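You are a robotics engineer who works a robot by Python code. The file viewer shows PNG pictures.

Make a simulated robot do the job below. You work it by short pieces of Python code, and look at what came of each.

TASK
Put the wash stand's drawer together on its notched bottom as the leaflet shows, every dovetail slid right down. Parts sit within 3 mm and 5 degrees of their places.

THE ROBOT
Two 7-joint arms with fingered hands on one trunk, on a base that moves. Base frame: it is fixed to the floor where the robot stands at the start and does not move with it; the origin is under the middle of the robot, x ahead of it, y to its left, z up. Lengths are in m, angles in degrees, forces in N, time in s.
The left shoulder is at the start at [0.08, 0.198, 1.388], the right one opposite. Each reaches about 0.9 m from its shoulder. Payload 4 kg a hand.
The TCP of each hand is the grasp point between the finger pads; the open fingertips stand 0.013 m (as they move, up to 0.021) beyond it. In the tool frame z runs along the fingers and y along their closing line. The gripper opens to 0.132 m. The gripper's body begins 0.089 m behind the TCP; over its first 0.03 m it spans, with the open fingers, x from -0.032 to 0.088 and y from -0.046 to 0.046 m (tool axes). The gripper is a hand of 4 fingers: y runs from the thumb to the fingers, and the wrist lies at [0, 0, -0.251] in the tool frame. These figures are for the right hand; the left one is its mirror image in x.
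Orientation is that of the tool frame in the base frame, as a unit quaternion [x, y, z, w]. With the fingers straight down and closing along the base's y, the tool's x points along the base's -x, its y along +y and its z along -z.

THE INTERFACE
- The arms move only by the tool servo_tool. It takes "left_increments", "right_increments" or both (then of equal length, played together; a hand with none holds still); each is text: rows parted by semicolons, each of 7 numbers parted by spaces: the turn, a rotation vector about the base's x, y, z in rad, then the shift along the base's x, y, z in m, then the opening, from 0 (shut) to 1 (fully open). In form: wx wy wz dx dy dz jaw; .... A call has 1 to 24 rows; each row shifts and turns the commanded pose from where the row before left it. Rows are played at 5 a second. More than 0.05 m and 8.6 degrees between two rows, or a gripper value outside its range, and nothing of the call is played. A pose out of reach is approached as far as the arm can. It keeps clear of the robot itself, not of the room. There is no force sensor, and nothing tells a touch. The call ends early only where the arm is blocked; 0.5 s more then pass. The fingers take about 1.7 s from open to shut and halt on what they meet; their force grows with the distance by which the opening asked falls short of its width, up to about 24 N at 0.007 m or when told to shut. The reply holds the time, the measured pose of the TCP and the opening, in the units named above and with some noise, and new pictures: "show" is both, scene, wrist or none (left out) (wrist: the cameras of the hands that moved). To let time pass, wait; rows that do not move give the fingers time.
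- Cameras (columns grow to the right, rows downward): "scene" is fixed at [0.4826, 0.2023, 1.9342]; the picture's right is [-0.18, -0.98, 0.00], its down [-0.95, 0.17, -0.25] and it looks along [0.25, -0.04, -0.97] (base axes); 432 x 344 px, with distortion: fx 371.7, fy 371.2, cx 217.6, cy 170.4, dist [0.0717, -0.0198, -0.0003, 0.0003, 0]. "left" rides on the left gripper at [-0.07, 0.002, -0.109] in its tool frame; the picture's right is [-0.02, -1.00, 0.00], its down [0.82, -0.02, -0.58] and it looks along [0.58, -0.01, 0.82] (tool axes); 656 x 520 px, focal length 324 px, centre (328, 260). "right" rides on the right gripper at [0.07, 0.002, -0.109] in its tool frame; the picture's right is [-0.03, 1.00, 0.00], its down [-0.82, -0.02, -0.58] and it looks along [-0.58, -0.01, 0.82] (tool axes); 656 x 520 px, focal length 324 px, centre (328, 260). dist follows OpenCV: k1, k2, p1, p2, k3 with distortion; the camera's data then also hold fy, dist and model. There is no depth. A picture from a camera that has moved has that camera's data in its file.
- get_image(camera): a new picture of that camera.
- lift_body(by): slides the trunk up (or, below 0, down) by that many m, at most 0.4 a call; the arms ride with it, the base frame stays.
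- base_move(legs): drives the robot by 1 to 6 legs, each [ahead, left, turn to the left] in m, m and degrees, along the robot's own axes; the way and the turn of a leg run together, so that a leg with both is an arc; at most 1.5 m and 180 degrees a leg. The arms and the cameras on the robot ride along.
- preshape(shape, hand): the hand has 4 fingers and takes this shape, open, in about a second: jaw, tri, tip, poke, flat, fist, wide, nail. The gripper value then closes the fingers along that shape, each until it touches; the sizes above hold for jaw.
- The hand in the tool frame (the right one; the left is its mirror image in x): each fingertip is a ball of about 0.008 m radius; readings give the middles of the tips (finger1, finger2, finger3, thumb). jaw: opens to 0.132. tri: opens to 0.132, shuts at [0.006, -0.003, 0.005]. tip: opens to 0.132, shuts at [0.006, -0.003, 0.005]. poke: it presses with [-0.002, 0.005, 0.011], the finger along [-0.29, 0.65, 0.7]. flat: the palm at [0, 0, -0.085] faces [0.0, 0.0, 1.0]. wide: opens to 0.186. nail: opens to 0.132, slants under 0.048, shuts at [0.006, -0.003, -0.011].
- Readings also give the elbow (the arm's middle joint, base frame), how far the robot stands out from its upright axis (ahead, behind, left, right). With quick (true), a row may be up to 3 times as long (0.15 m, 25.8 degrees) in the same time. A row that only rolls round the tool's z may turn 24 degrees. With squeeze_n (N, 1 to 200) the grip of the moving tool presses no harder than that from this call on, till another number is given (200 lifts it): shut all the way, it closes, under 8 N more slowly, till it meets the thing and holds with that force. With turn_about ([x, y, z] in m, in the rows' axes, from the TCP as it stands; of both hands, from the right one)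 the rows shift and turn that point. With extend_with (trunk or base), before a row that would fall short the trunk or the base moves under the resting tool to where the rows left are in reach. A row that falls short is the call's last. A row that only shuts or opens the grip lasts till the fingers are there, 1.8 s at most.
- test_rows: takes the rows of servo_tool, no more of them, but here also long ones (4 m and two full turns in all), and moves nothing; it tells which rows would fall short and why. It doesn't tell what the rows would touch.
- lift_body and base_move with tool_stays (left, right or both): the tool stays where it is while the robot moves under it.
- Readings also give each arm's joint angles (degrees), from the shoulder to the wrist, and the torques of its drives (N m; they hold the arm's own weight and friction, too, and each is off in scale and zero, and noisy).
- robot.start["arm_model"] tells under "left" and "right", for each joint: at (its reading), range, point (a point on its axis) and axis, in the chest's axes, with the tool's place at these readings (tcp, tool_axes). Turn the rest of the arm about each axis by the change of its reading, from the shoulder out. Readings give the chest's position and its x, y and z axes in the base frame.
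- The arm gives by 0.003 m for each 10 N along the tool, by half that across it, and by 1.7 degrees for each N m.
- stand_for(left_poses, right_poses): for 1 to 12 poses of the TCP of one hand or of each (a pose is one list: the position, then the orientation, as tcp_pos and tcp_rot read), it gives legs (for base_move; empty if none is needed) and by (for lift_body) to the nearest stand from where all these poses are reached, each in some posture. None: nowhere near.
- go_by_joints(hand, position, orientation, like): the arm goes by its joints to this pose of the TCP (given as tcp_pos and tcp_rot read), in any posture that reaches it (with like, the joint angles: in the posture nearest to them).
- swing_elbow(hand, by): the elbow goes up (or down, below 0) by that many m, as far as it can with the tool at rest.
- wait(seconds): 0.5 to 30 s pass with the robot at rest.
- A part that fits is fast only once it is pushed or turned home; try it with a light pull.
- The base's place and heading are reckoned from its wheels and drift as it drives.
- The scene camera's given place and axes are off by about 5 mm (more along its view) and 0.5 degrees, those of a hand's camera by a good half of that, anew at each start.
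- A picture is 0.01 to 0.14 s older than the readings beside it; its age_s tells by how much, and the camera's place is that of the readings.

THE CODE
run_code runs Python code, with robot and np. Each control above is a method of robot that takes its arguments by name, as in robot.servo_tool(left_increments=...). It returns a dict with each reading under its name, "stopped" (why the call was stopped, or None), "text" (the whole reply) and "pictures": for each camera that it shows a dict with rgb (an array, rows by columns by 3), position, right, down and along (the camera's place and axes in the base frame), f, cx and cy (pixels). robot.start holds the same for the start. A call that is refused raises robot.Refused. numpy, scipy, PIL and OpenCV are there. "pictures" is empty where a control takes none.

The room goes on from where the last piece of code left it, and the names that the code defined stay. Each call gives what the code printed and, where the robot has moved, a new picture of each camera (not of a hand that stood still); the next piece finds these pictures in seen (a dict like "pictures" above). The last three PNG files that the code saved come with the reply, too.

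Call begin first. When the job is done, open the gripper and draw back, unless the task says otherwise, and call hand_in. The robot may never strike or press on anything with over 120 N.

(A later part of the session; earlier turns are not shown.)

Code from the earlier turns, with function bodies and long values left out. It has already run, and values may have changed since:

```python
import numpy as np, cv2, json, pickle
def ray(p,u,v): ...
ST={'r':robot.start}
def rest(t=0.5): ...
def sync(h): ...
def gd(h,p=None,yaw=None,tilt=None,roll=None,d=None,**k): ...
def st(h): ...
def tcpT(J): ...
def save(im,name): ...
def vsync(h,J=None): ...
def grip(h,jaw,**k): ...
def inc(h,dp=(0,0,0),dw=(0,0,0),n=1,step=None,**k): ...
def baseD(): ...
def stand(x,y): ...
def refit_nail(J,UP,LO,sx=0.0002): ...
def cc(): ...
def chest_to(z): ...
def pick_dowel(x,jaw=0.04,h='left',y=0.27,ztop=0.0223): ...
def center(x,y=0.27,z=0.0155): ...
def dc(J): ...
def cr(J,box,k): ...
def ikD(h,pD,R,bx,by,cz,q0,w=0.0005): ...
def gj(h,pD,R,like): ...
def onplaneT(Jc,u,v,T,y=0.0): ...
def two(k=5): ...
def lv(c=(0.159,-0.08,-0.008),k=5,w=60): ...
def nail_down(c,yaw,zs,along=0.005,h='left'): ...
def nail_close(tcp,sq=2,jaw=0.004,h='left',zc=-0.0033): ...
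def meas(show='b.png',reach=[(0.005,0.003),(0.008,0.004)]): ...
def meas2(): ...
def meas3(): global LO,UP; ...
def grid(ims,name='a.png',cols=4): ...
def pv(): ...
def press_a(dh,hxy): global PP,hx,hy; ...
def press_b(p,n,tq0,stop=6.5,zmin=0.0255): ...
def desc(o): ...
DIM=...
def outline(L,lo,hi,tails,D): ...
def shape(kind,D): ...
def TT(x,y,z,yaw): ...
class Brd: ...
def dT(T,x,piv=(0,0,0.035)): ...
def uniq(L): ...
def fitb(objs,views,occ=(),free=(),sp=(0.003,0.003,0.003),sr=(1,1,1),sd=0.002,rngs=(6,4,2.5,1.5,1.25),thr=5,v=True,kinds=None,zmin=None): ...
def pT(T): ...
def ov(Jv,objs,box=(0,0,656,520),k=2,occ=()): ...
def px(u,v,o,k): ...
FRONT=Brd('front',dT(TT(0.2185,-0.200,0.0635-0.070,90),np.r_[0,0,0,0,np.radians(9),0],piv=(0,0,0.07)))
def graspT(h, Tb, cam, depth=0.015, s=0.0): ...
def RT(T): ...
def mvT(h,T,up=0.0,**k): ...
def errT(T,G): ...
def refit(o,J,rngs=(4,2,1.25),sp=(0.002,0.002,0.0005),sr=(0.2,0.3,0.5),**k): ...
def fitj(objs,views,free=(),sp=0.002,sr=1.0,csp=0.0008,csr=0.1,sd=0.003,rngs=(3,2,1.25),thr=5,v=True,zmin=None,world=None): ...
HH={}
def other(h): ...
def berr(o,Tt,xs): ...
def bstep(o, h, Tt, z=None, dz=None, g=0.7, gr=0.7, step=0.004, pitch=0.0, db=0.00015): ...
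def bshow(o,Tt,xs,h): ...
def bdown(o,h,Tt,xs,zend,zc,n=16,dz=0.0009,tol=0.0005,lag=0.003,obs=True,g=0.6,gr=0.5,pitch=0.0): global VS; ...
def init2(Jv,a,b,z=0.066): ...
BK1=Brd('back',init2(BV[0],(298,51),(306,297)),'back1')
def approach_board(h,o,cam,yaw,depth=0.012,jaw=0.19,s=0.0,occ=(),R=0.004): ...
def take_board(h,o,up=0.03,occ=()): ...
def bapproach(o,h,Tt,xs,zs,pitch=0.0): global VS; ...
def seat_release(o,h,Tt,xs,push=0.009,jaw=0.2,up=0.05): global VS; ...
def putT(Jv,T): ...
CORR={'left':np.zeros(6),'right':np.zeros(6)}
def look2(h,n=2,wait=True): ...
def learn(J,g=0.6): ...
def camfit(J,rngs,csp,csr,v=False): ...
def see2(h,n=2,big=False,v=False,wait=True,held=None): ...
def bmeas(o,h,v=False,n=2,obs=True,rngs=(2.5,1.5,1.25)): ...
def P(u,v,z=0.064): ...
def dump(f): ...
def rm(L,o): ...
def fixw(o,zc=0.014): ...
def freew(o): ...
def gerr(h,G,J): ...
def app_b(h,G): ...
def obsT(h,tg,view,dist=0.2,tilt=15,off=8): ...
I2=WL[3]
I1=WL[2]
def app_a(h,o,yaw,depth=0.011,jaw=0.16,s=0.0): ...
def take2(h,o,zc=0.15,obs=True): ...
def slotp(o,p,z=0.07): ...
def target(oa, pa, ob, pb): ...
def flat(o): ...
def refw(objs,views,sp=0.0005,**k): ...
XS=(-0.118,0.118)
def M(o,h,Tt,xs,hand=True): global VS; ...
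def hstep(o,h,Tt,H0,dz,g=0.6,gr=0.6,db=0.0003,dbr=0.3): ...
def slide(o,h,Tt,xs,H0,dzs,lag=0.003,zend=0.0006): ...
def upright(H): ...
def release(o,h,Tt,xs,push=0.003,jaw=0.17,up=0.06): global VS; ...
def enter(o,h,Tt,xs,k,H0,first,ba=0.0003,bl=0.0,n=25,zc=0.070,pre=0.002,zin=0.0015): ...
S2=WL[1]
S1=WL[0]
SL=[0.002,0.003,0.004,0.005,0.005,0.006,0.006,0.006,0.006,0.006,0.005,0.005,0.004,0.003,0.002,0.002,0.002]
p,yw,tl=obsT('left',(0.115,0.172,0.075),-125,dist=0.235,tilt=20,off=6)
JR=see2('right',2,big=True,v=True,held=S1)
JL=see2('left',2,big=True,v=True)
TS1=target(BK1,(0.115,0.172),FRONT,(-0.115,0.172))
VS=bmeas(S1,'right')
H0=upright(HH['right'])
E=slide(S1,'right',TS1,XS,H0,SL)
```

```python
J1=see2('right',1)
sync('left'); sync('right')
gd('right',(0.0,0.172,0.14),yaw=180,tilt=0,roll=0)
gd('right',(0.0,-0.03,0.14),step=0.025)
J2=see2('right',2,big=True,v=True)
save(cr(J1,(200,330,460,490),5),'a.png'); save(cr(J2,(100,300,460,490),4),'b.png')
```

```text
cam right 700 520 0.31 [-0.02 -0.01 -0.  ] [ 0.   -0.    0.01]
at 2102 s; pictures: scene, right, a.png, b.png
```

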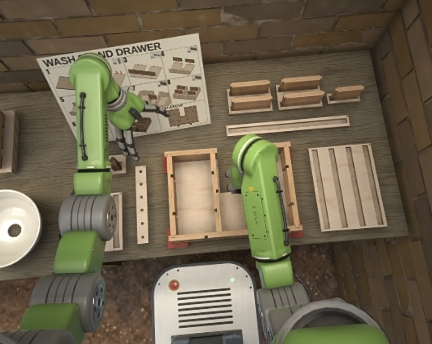

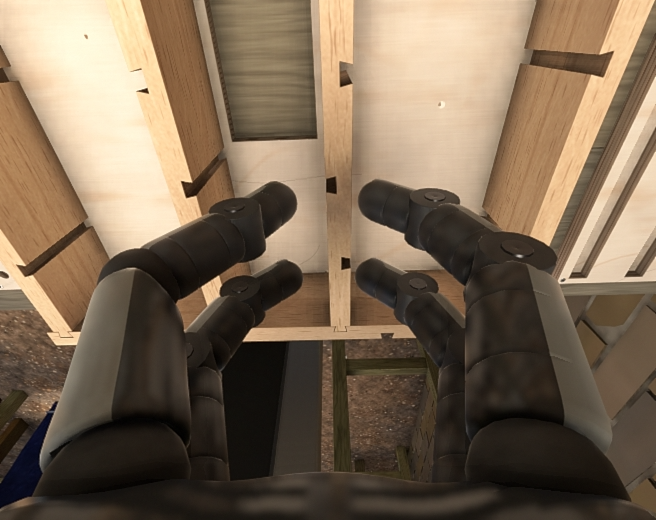

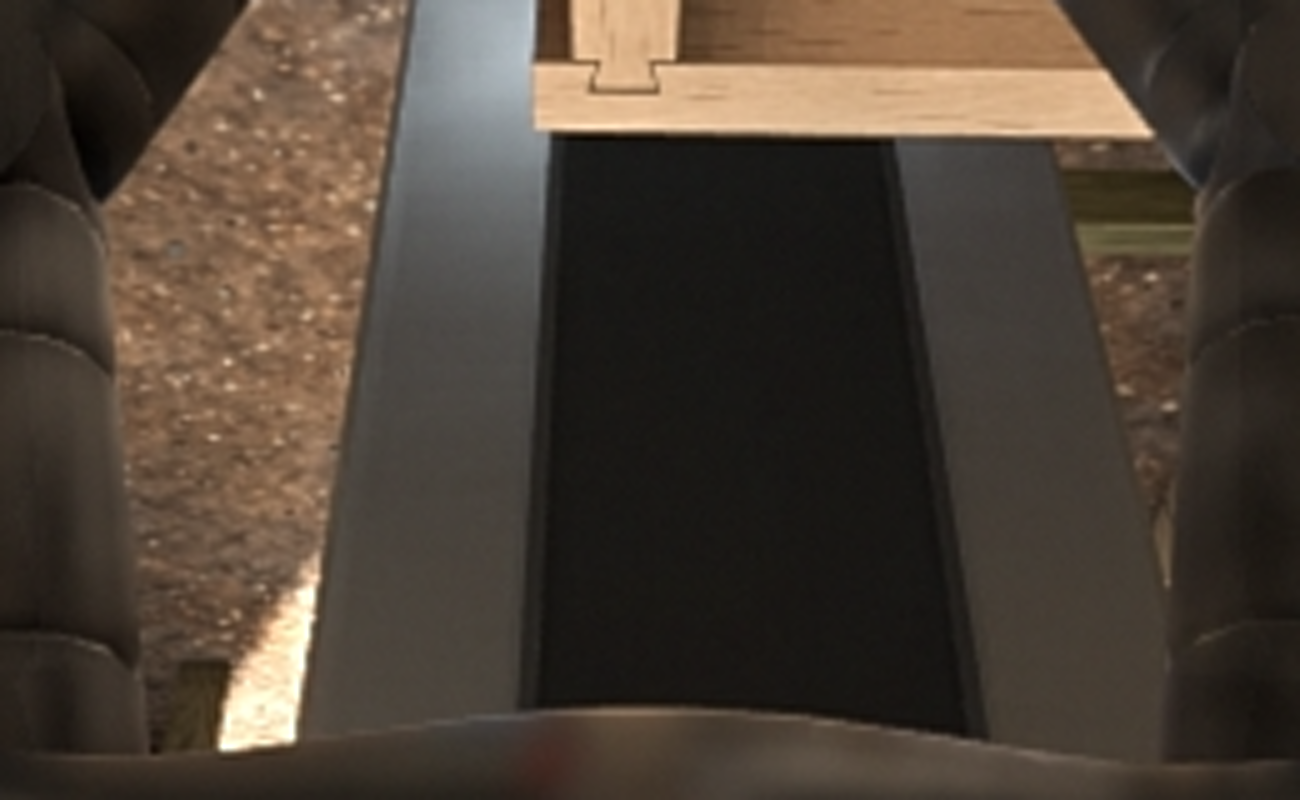

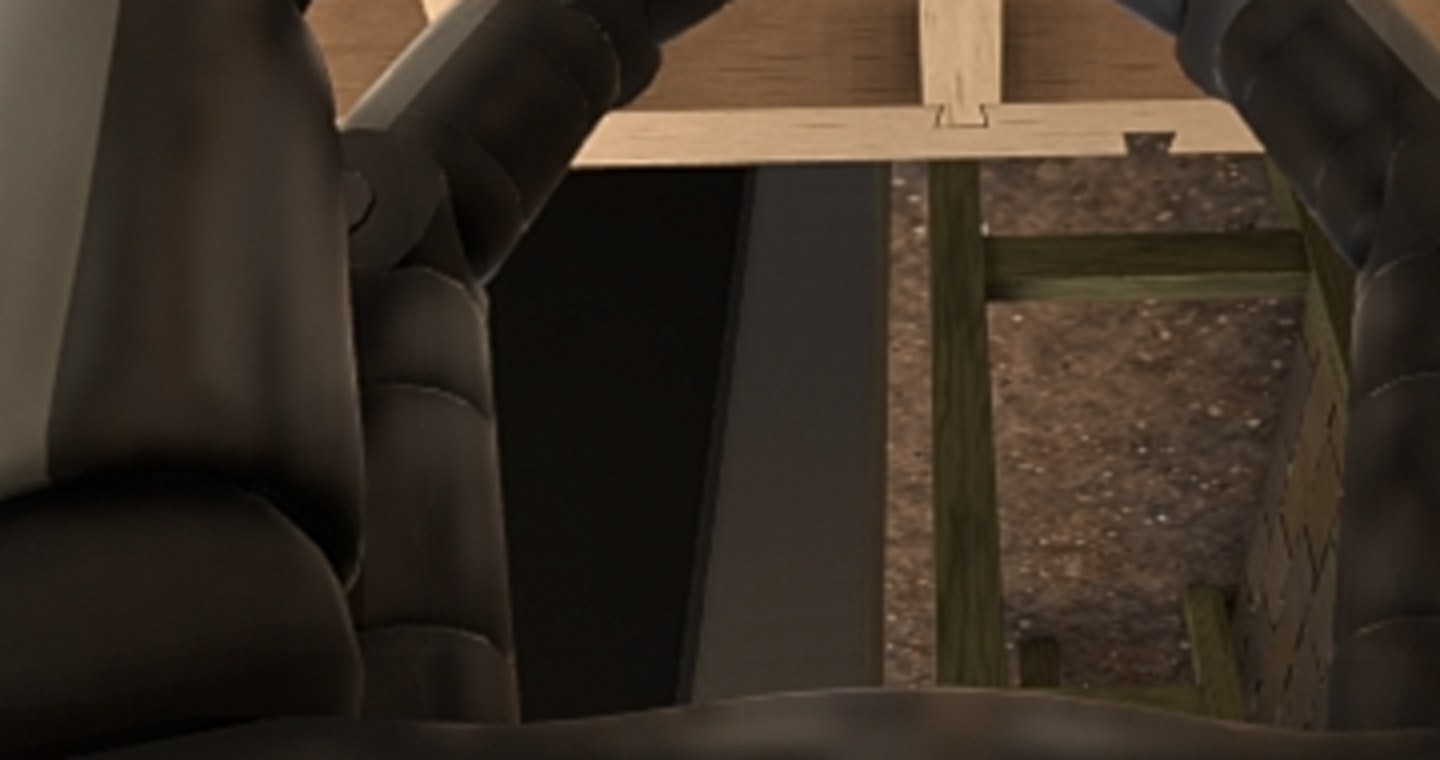

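```python
o1,d1=ray(J1,390,420); o2,d2=ray(J2,278.75,412.5)
s=np.linalg.solve(np.c_[d1[:2],-d2[:2]],(o2-o1)[:2]); print(o1+s[0]*d1, o2+s[1]*d2, baseD())
print(ST['r']['text'])
save(ov(J2,[S1,S2,I1,I2,FRONT],k=2),'a.png')
```

```text
[-0.4645  0.0588 -0.0631] [-0.4645  0.0588 -0.0598] [-0.4081  0.1309]
t: 2102.1
left_tcp_pos: [0.8699, 0.3424, 0.9803]
left_tcp_rot: [-0.409, 0.896, -0.072, -0.158]
left_width: 0.132
left_shape: jaw
left_fingertips: [[-0.0176, 0.0735, 0.0064], [0.0178, 0.0742, 0.0056], [0.0177, -0.0743, 0.0064], [-0.0192, -0.0742, 0.0048]]
left_joint angles: [-3.7, 27.6, 28.3, 49.5, 83.9, -154.1, -140.4]
left_joint torques: [-0.24, 16.74, 11.06, 6.39, 0.4, 0.24, 0.06]
left_elbow: [0.6204, 0.4541, 1.1738]
right_tcp_pos: [0.6829, 0.0965, 0.9696]
right_tcp_rot: [0.999, -0.05, 0.003, 0.001]
right_width: 0.0227
right_shape: jaw
right_fingertips: [[0.0178, 0.0187, 0.0054], [-0.0182, 0.0198, 0.0057], [-0.0181, -0.0199, 0.0052], [0.0179, -0.0183, 0.0048]]
right_joint angles: [-5.2, -44.7, 88.3, 62.9, 129.7, 134.8, -134.6]
right_joint torques: [-1.11, 5.53, 15.98, 5.7, -0.08, -0.16, 0.08]
right_elbow: [0.3755, 0.0933, 1.1689]
trunk travel left (down, up): [-0.797, 0.043]
robot x, y, heading: [0.2933, 0.3001, -4.9]
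stands out: [0.681, 0.275, 0.275, 0.275]
chest position: [0.2935, 0.2996, 1.3847]
chest axes: [[0.996, -0.0893, -0.0023], [0.0893, 0.996, 0.0001], [0.0022, -0.0003, 1.0]]
at 2102 s; pictures: a.png
```

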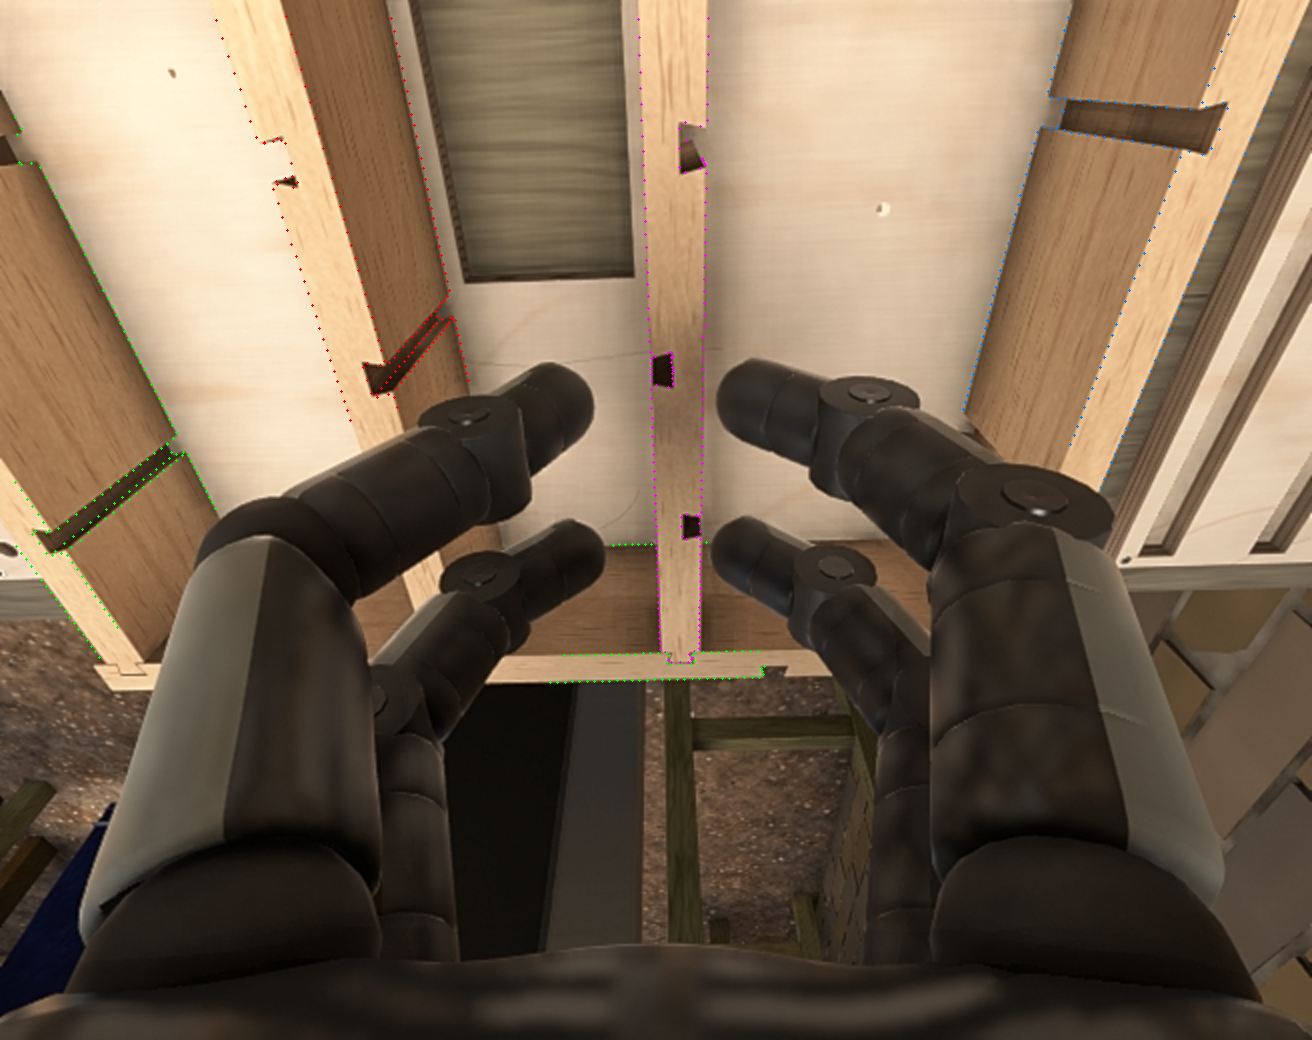

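```python
sync('left'); sync('right')
gd('left',(0.0,0.28,0.16),yaw=-270,tilt=15,step=0.025)
gd('right',(0.03,-0.03,0.15),yaw=90,astep=7); gd('right',(0.05,-0.05,0.15),yaw=0,astep=7)
stand(-0.40,-0.10); stand(-0.32,-0.10); sync('left'); sync('right'); st('left'); st('right')
gd('right',(0.20,-0.30,0.15),yaw=-15,tilt=0,step=0.025,jaw=1.0)
gd('left',(0.20,-0.02,0.15),yaw=-240,tilt=10,step=0.025)
st('left'); st('right')
JR=see2('right',2,big=True,v=True); JL=see2('left',2,big=True,v=True)
DV=[Brd('div',TT(x,y,-0.0063,90),n) for n,x,y in (('d1',0.278,-0.09),('d2',0.33,-0.09),('d3',0.278,-0.25),('d4',0.33,-0.25))]
SH=Brd('short',TT(0.2845,-0.3895,-0.0063,90),'short')
save(ov(JR,DV+[SH],k=2),'a.png'); save(ov(JL,DV+[SH],k=2),'b.png')
```

```text
base at [-0.3947 -0.1018] [0.2832, 0.0672, -5.2] None
base at [-0.3256 -0.0977] [0.3524, 0.0644, -5.2] None
left t=2115.6 D=[ 87.7  49.7 160.6] ang=[-269.5   15.    -0.3] err=[0. 0. 0.] w=132.0 q=[1.9, -29.2, 61.3, 82.7, 80.2, -152.2, -111.7] el=[-0.21  0.1   0.31]
right t=2115.6 D=[ 138.5 -278.8  151.3] ang=[-0.2  0.6  0. ] err=[0. 0. 0.] w=22.7 q=[-2.0, -9.8, 42.4, 85.5, 104.7, 165.1, 17.3] el=[-0.15 -0.29  0.29]
left t=2118.5 D=[197.5 -22.9 152.2] ang=[-240.     9.8    0.1] err=[-2.5 -2.9  2.2] w=132.0 q=[-11.8, -5.1, 51.6, 65.6, 56.9, -133.3, -87.2] el=[-0.12  0.07  0.32]
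right t=2118.5 D=[ 199.2 -301.2  150.6] ang=[-14.8  -0.1  -0.2] err=[-0.8 -1.2  0.6] w=131.0 q=[1.2, 8.9, 25.9, 83.2, 107.7, 162.1, 31.7] el=[-0.09 -0.3   0.29]
  cam left 284 229 0.12 [0.   0.01 0.03] [0.01 0.   0.  ]
at 2120 s; pictures: scene, right, left, a.png, b.png
```

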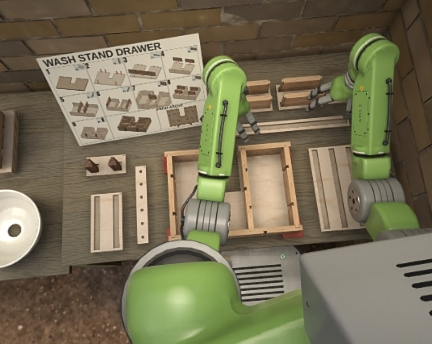

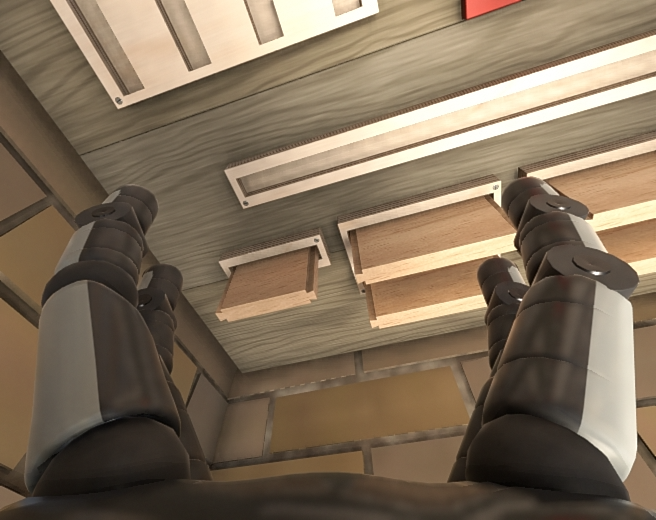

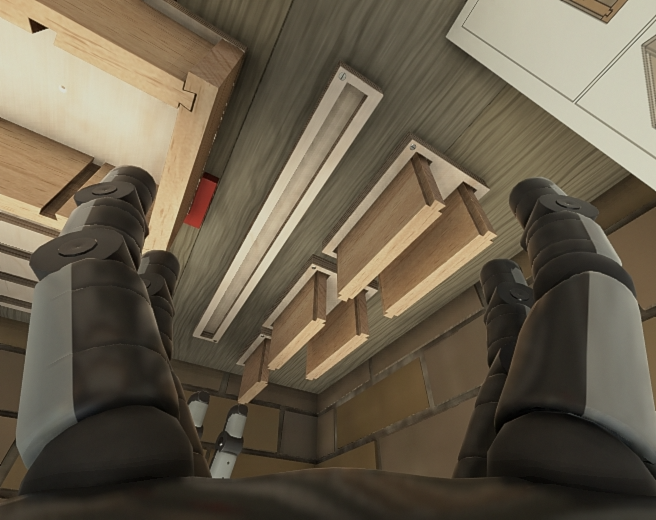

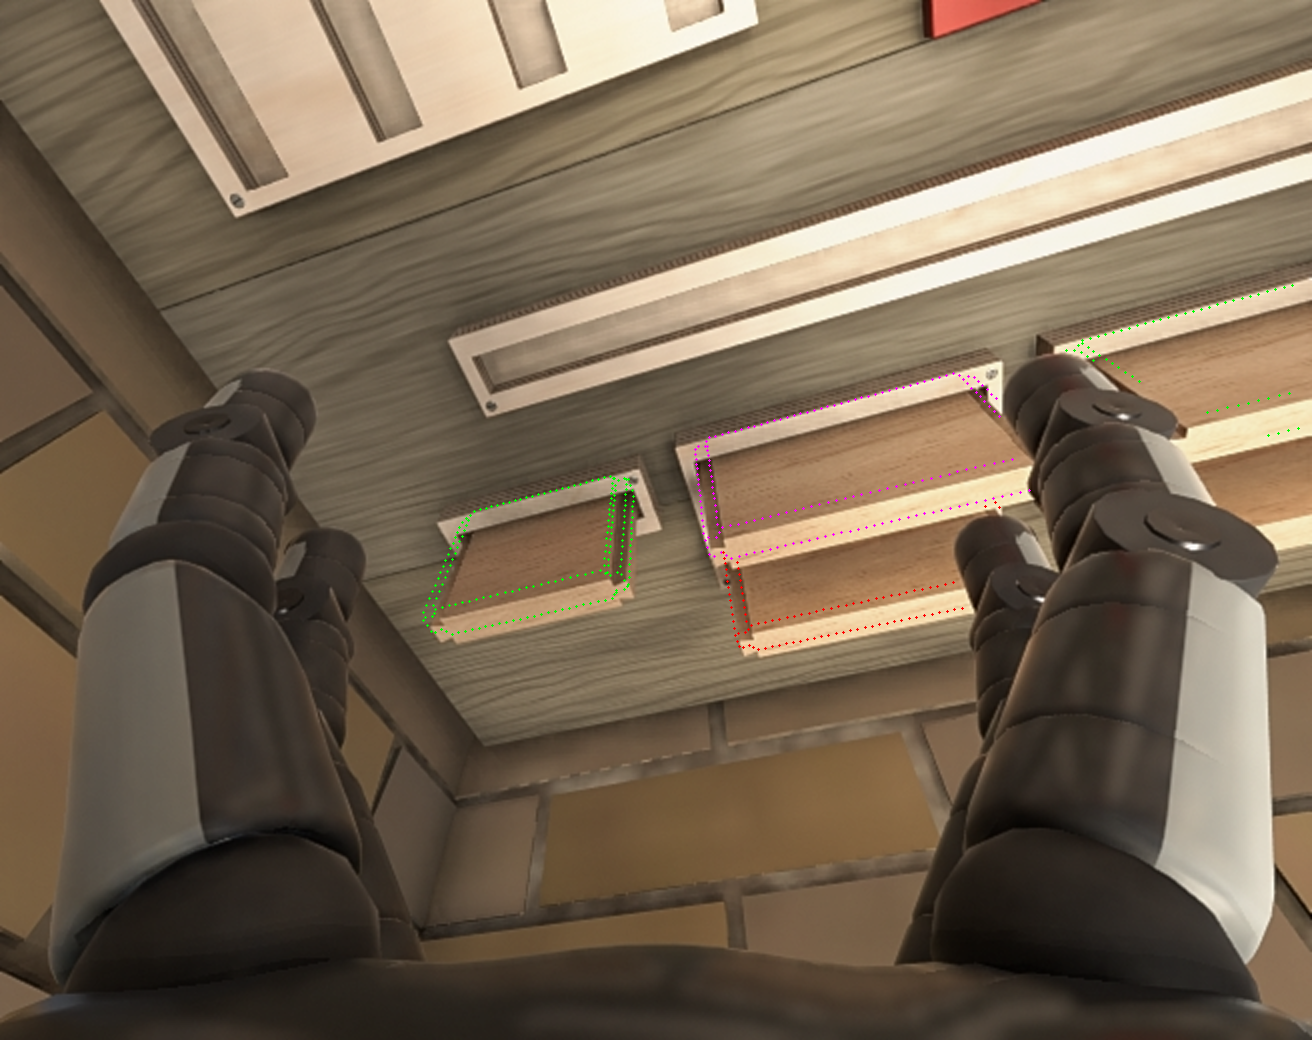

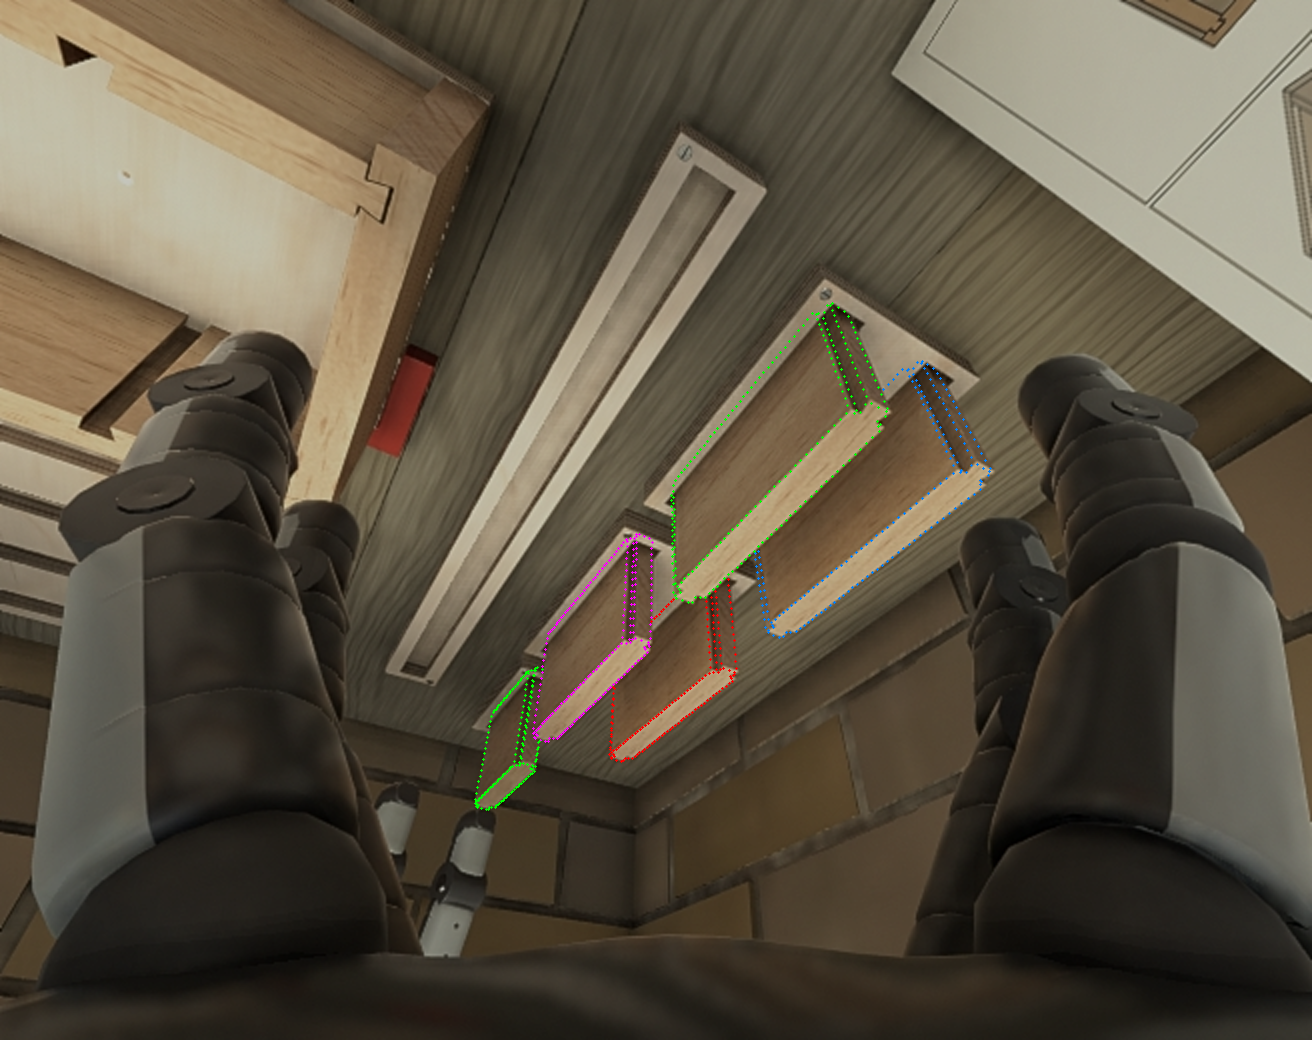

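```python
print(CORR)
CORR['right'][:]=CORR['left']
JR=look2('right',2)
fitj(DV+[SH],[JL],zmin=0.008,sp=(0.002,0.002,1e-4),sr=(0.1,0.1,0.3),rngs=(4,2.5,1.5,1.25),free=('Ld',))
for o in DV+[SH]: fixw(o)
JR=see2('right',2,big=True,v=True)
for o in DV+[SH]: freew(o)
fitj(DV+[SH],[JL,JR],zmin=0.008,sp=(0.002,0.002,1e-4),sr=(0.1,0.3,0.3),rngs=(3,2,1.5,1.25),free=('Ld','Ls'),csp=0.002,csr=0.2)
save(ov(JR,DV+[SH],box=(180,150,600,380),k=4),'a.png')
```

```text
{'left': array([-0.0038, -0.0087,  0.0001,  0.0012, -0.0014, -0.0136]), 'right': array([-0.0006, -0.0067, -0.0007, -0.0025,  0.0007, -0.0116])}
  fit n=992 inl=881 med=0.11 [(0, 0, 163), (0, 1, 137), (0, 2, 148), (0, 3, 141), (0, 4, 119), (0, -1, 284)] cam [[0.0, 0.0, -0.0]]
   d1 p=[278.46 -89.4   -6.29] yaw=90.04 pitch=0.01 roll=-0.03 sd [0.23 0.21 0.1 ] [0.09 0.1  0.11]
   d2 p=[330.34 -89.18  -6.3 ] yaw=89.98 pitch=-0.01 roll=-0.02 sd [0.32 0.24 0.1 ] [0.09 0.1  0.13]
   d3 p=[ 278.53 -248.68   -6.3 ] yaw=90.04 pitch=-0.00 roll=-0.02 sd [0.23 0.47 0.1 ] [0.09 0.1  0.12]
   d4 p=[ 330.3  -248.54   -6.31] yaw=90.07 pitch=-0.01 roll=-0.01 sd [0.32 0.49 0.1 ] [0.09 0.1  0.13]
   short p=[ 284.54 -387.45   -6.31] yaw=89.95 pitch=0.01 roll=-0.02 sd [0.29 0.79 0.1 ] [0.1  0.1  0.17]
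   {'Ld': (111.4, 0.26)}
  cam right 317 295 0.10 [-0.01 -0.05  0.01] [ 0.01 -0.    0.01]
  fit n=1325 inl=1198 med=0.10 [(0, 0, 163), (0, 1, 136), (0, 2, 148), (0, 3, 141), (0, 4, 119), (0, -1, 284), (1, 0, 9), (1, 2, 113), (1, 3, 85), (1, 4, 127)] cam [[0.0, 0.0, -0.1], [-0.1, 0.2, 0.3]]
   d1 p=[278.58 -89.33  -6.29] yaw=90.03 pitch=0.03 roll=-0.19 sd [0.26 0.22 0.1 ] [0.09 0.22 0.1 ]
   d2 p=[330.35 -89.08  -6.3 ] yaw=89.96 pitch=0.01 roll=-0.12 sd [0.35 0.24 0.1 ] [0.09 0.24 0.13]
   d3 p=[ 278.62 -248.42   -6.29] yaw=90.05 pitch=-0.01 roll=-0.14 sd [0.26 0.44 0.09] [0.08 0.2  0.09]
   d4 p=[ 330.31 -248.29   -6.3 ] yaw=90.06 pitch=-0.02 roll=-0.10 sd [0.33 0.45 0.09] [0.09 0.22 0.12]
   short p=[ 284.81 -387.74   -6.35] yaw=89.97 pitch=0.05 roll=-0.23 sd [0.29 0.66 0.1 ] [0.09 0.21 0.14]
   {'Ld': (111.22, 0.24), 'Ls': (73.41, 0.36)}
at 2121 s; pictures: scene, a.png
```

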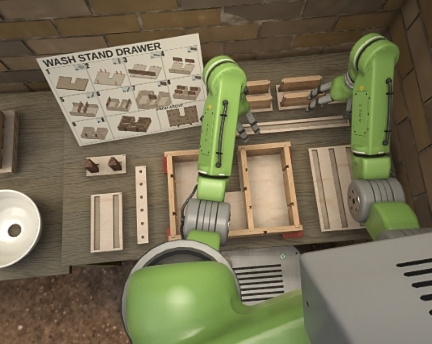

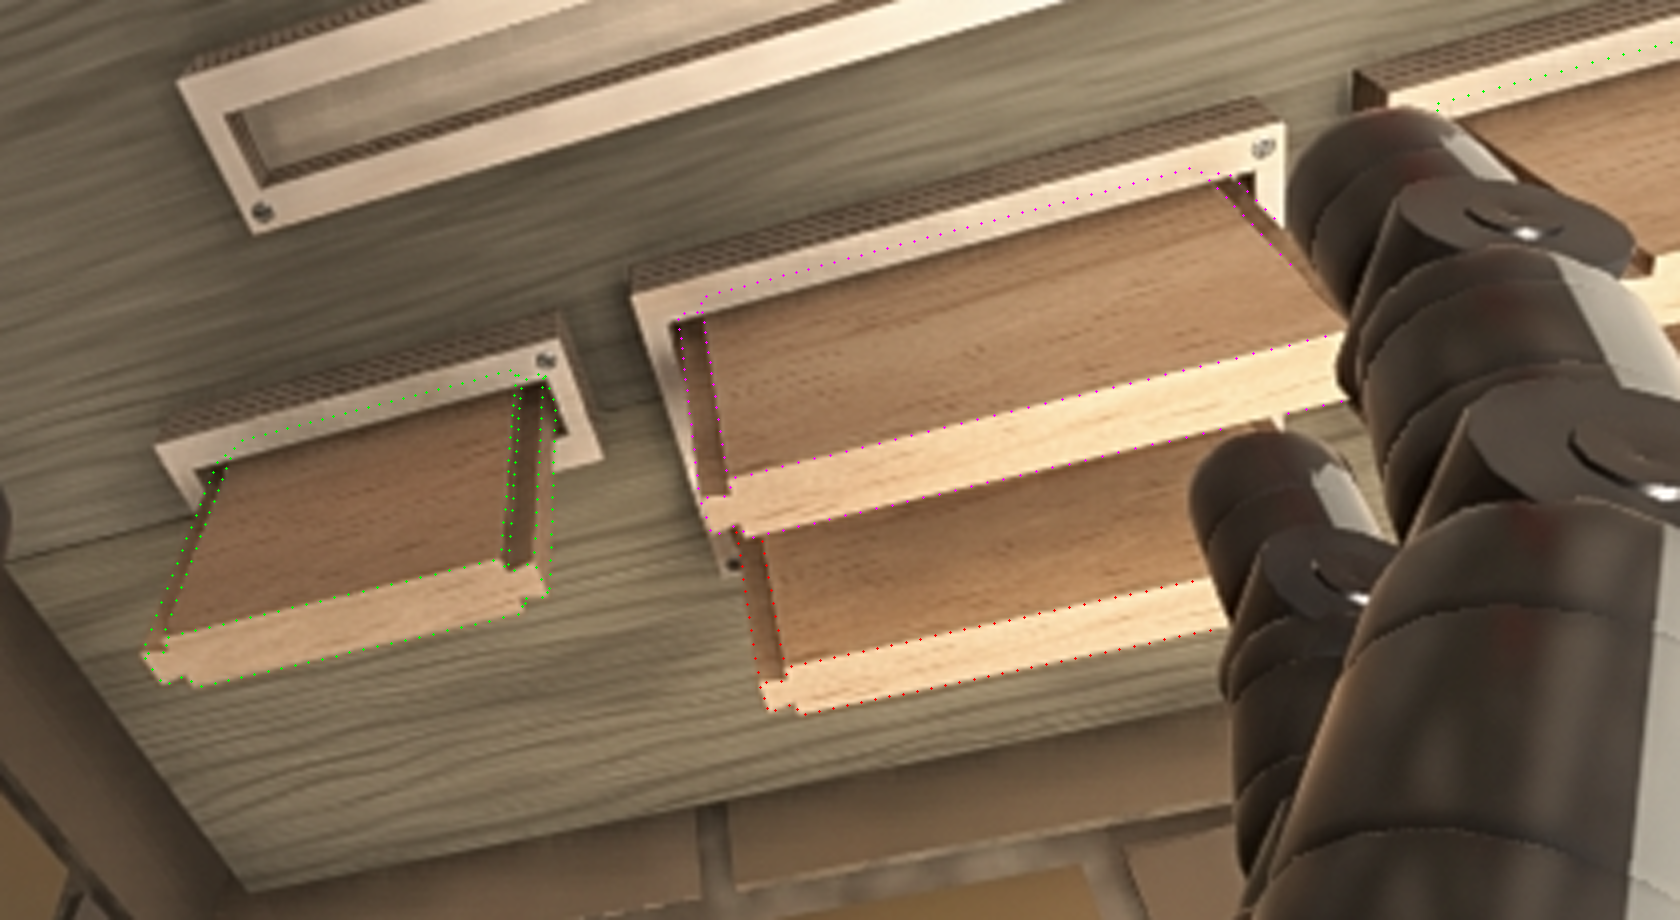

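```python
DIM['Ld']=0.1111; DIM['Ls']=0.0738
for o in DV+[SH]: o.T=TT(o.T[0,3],o.T[1,3],-0.0063,90); fixw(o)
learn(JR,1.0)
sync('left'); sync('right')
gd('right',(0.24,-0.34,0.15),yaw=-90,tilt=0,astep=7,jaw=0.2); st('right')
JR=see2('right',2,big=True,v=True)
G,J=app_a('right',SH,-90,depth=0.012,jaw=0.2)
save(ov(J,DV+[SH],k=2),'a.png')
```

```text
right t=2123.1 D=[ 239.9 -338.8  151.4] ang=[-90.2   0.2   0.1] err=[-0.1  1.2  1.4] w=24.9 q=[5.6, 25.9, 5.5, 84.1, 113.7, 155.4, 108.7] el=[-0.05 -0.31  0.3 ]
  cam right 167 154 0.27 [ 0.03  0.01 -0.02] [-0.01  0.01  0.  ]
  cam right 92 78 0.25 [-0.02 -0.18  1.  ] [ 0.03 -0.03 -0.08]
  cam right 132 108 0.23 [-1.26 -0.52 -0.23] [ 0.02 -0.03  0.03]
  grasp err [ -0.2   0.1 -38.7] [0.05 0.23 0.14]
right t=2126.7 D=[ 292.8 -380.1   96.6] ang=[-89.2  -0.1  -0.3] err=[ 8.   7.6 -0.1] w=25.5 q=[9.5, 39.8, -5.4, 68.5, 133.9, 128.5, 124.3] el=[-0.01 -0.33  0.32]
at 2127 s; pictures: scene, right, a.png
```

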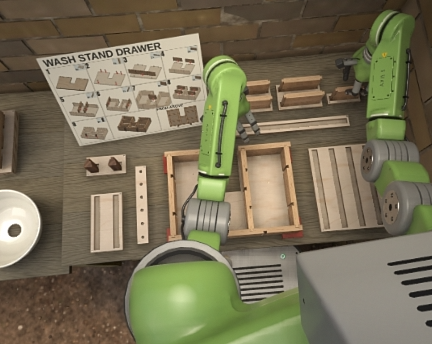

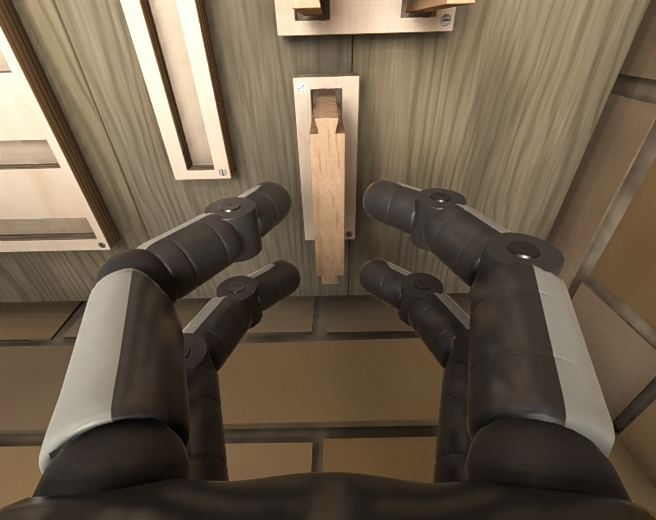

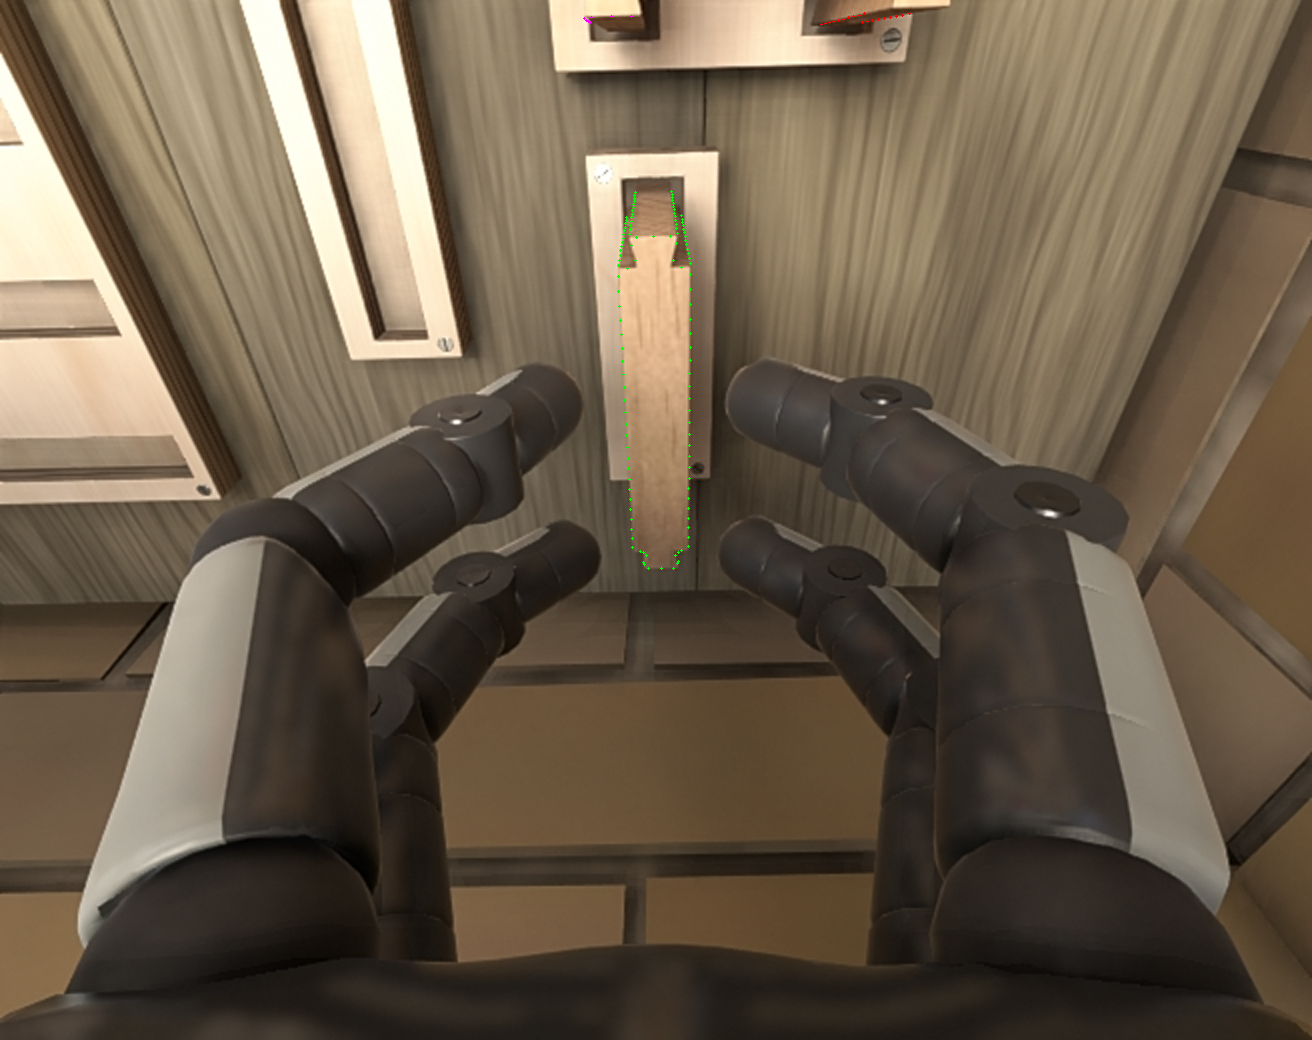

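```python
J=app_b('right',G)
def take3(h,o,zc=0.152):
    grip(h,0.0,squeeze_n=200); rest(0.8)
    J=see2(h,2); freew(o)
    HH[h]=np.linalg.inv(tcpT(J))@o.T; st(h); vsync(h,J)
    inc(h,(0,0,0.03),step=0.005)
    gd(h,d=(0,0,zc-(tcpT(J)[2,3]+0.03)),step=0.012)
    J=look2(h,2); o.T=tcpT(J)@HH[h]
    fitj([o],[J],world=[],csp=1e-5,csr=1e-3,sp=0.0012,sr=0.7,rngs=(4,2.5,1.5,1.25))
    HH[h]=np.linalg.inv(tcpT(J))@o.T; print(HH[h].round(4)); st(h); return J
J=take3('right',SH)
save(ov(J,[SH],k=2),'a.png')
```

```text
cam right 107 86 0.30 [ 0.43 -0.31  1.87] [-0.03 -0.04 -0.07]
  grasp err [  0.5   0.2 -24.7] [0.16 0.15 0.18]
  cam right 103 82 0.29 [0.05 0.25 0.88] [-0.03 -0.02 -0.02]
  grasp err [ -0.6  -0.1 -12.2] [ 0.03 -0.24 -0.04]
  cam right 102 84 0.19 [0.7  0.03 0.47] [-0.08  0.   -0.03]
  grasp err [-0.4 -0.5 -0.6] [ 0.23 -0.22 -0.14]
right t=2131.2 D=[ 291.4 -379.6   55.9] ang=[-89.   -0.1   0.2] err=[ 6.6  8.1 -0.8] w=25.5 q=[9.5, 41.4, -8.4, 62.5, 140.4, 117.6, 130.5] el=[-0.01 -0.33  0.32]
right t=2134.3 D=[ 291.7 -380.1   56.4] ang=[-89.   -0.1   0.2] err=[ 6.9  7.6 -0.3] w=9.4 q=[9.5, 41.5, -8.3, 62.5, 140.3, 117.7, 130.4] el=[-0.01 -0.33  0.31]
  fit n=83 inl=74 med=0.21 [(0, 0, 83)] cam [[0.0, 0.0, 0.0]]
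   short p=[ 284.75 -388.34   88.13] yaw=89.25 pitch=0.24 roll=0.92 sd [0.07 0.14 0.52] [0.14 0.1  0.09]
[[ 0.9999  0.0161  0.0009 -0.001 ]
 [ 0.0161 -0.9998  0.012   0.0002]
 [ 0.0011 -0.012  -0.9999  0.0633]
 [ 0.      0.      0.      1.    ]]
right t=2138.1 D=[ 292.  -380.3  152. ] ang=[-89.   -0.1   0.2] err=[7.8 7.2 0. ] w=9.6 q=[9.5, 39.1, 1.2, 71.0, 122.2, 144.9, 112.3] el=[-0.   -0.33  0.33]
at 2138 s; pictures: scene, right, a.png
```

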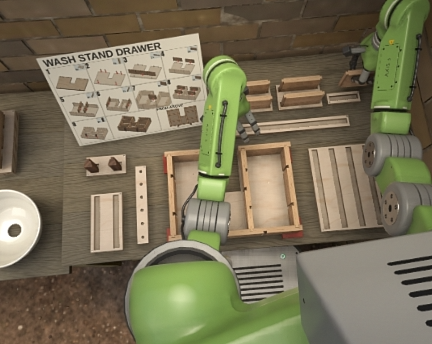

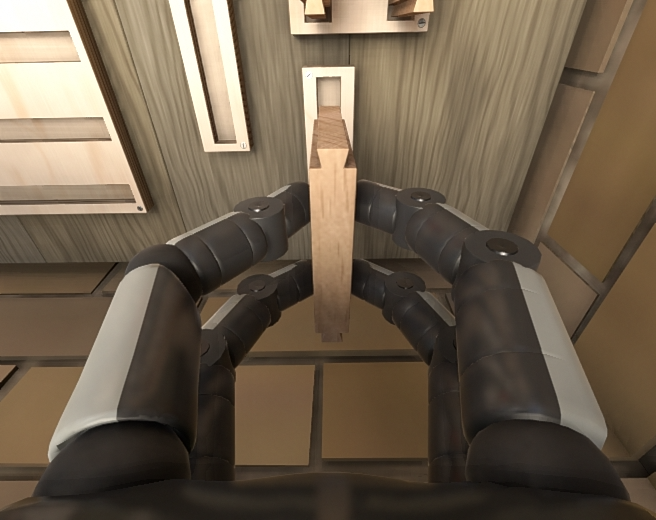

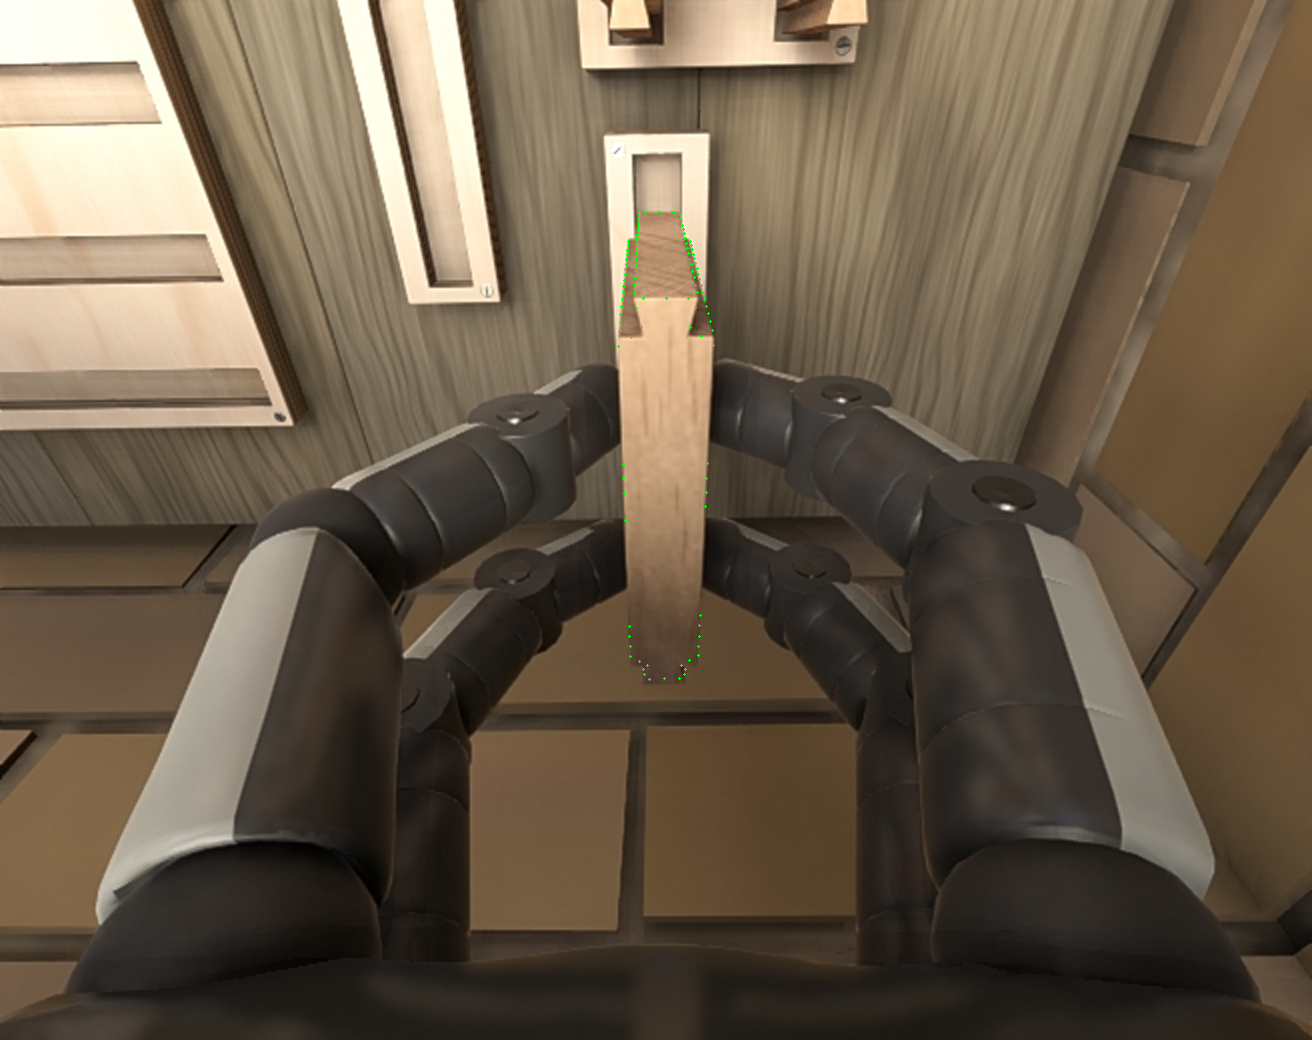

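```python
sync('left'); sync('right')
gd('left',(0.16,0.09,0.16),yaw=-290,tilt=20,step=0.025)
gd('right',(0.2,-0.3,0.153),yaw=0,tilt=0,roll=0,step=0.02,astep=6)
gd('right',(0.12,-0.16,0.153),yaw=90,step=0.02,astep=6)
stand(-0.41,0.02); sync('left'); sync('right')
p,yw,tl=obsT('left',(0.0,0.04,0.075),-125,dist=0.24,tilt=22,off=6); print(p)
gd('right',(0.0,0.0,0.153),yaw=90,tilt=0,roll=0,step=0.02); st('right')
gd('left',p+np.array([0.03,0.03,0]),yaw=yw,tilt=tl,step=0.02); st('left')
JR=see2('right',2,big=True,v=True,held=SH); JL=see2('left',2,big=True,v=True)
fitj([SH],[JR,JL],rngs=(5,3,2,1.25),sp=0.002,sr=0.7,free=('Ls',))
HH['right']=np.linalg.inv(tcpT(JR))@SH.T
refw([I1,I2],[JR,JL])
save(ov(JL,[SH,I2,I1],k=2),'a.png'); save(ov(JR,[SH,I2,I1],k=2),'b.png')
```

```text
base at [-0.41    0.0207] [0.2803, 0.1907, -4.8] None
[0.0484 0.1057 0.1502]
right t=2150.8 D=[ -0.   -0.2 151.8] ang=[89.9  0.  -0.2] err=[-0.  -0.2 -1.2] w=9.2 q=[-27.9, -16.4, 52.5, 78.9, 115.0, 153.8, -36.4] el=[-0.26 -0.14  0.31]
left t=2152.2 D=[ 79.9 133.1 150.8] ang=[-305.    21.8    0.2] err=[ 1.5 -2.6  0.6] w=132.0 q=[-1.4, 1.2, 51.1, 52.8, 88.1, -157.2, -139.2] el=[-0.17  0.21  0.34]
  cam right 698 608 0.17 [ 0.06 -0.   -0.01] [0.   0.02 0.  ]
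  cam left 1241 1083 0.18 [-0.    0.   -0.01] [-0. -0. -0.]
  fit n=2195 inl=1897 med=0.19 [(0, 0, 98), (0, -1, 704), (1, 0, 152), (1, -1, 1241)] cam [[-0.3, 0.0, 0.0], [0.0, -0.0, -0.0]]
   short p=[-1.82 -4.28 90.67] yaw=-91.56 pitch=0.77 roll=-0.51 sd [0.09 0.1  0.08] [0.11 0.1  0.08]
   {'Ls': (73.75, 0.17)}
  fit n=2004 inl=1759 med=0.19 [(0, 0, 341), (0, 1, 45), (0, -1, 350), (1, 0, 194), (1, 1, 334), (1, -1, 740)] cam [[-0.0, -0.4, 0.0], [-0.0, 0.0, 0.0]]
   inner1 p=[ -0.63 -45.16  -0.  ] yaw=-0.00 pitch=-0.00 roll=-0.00 sd [0.06 0.07 0.01] [0.   0.   0.03]
   inner2 p=[-0.75 44.9   0.  ] yaw=-179.92 pitch=0.00 roll=0.00 sd [0.08 0.06 0.01] [0.   0.   0.04]
at 2153 s; pictures: scene, right, left, a.png, b.png
```

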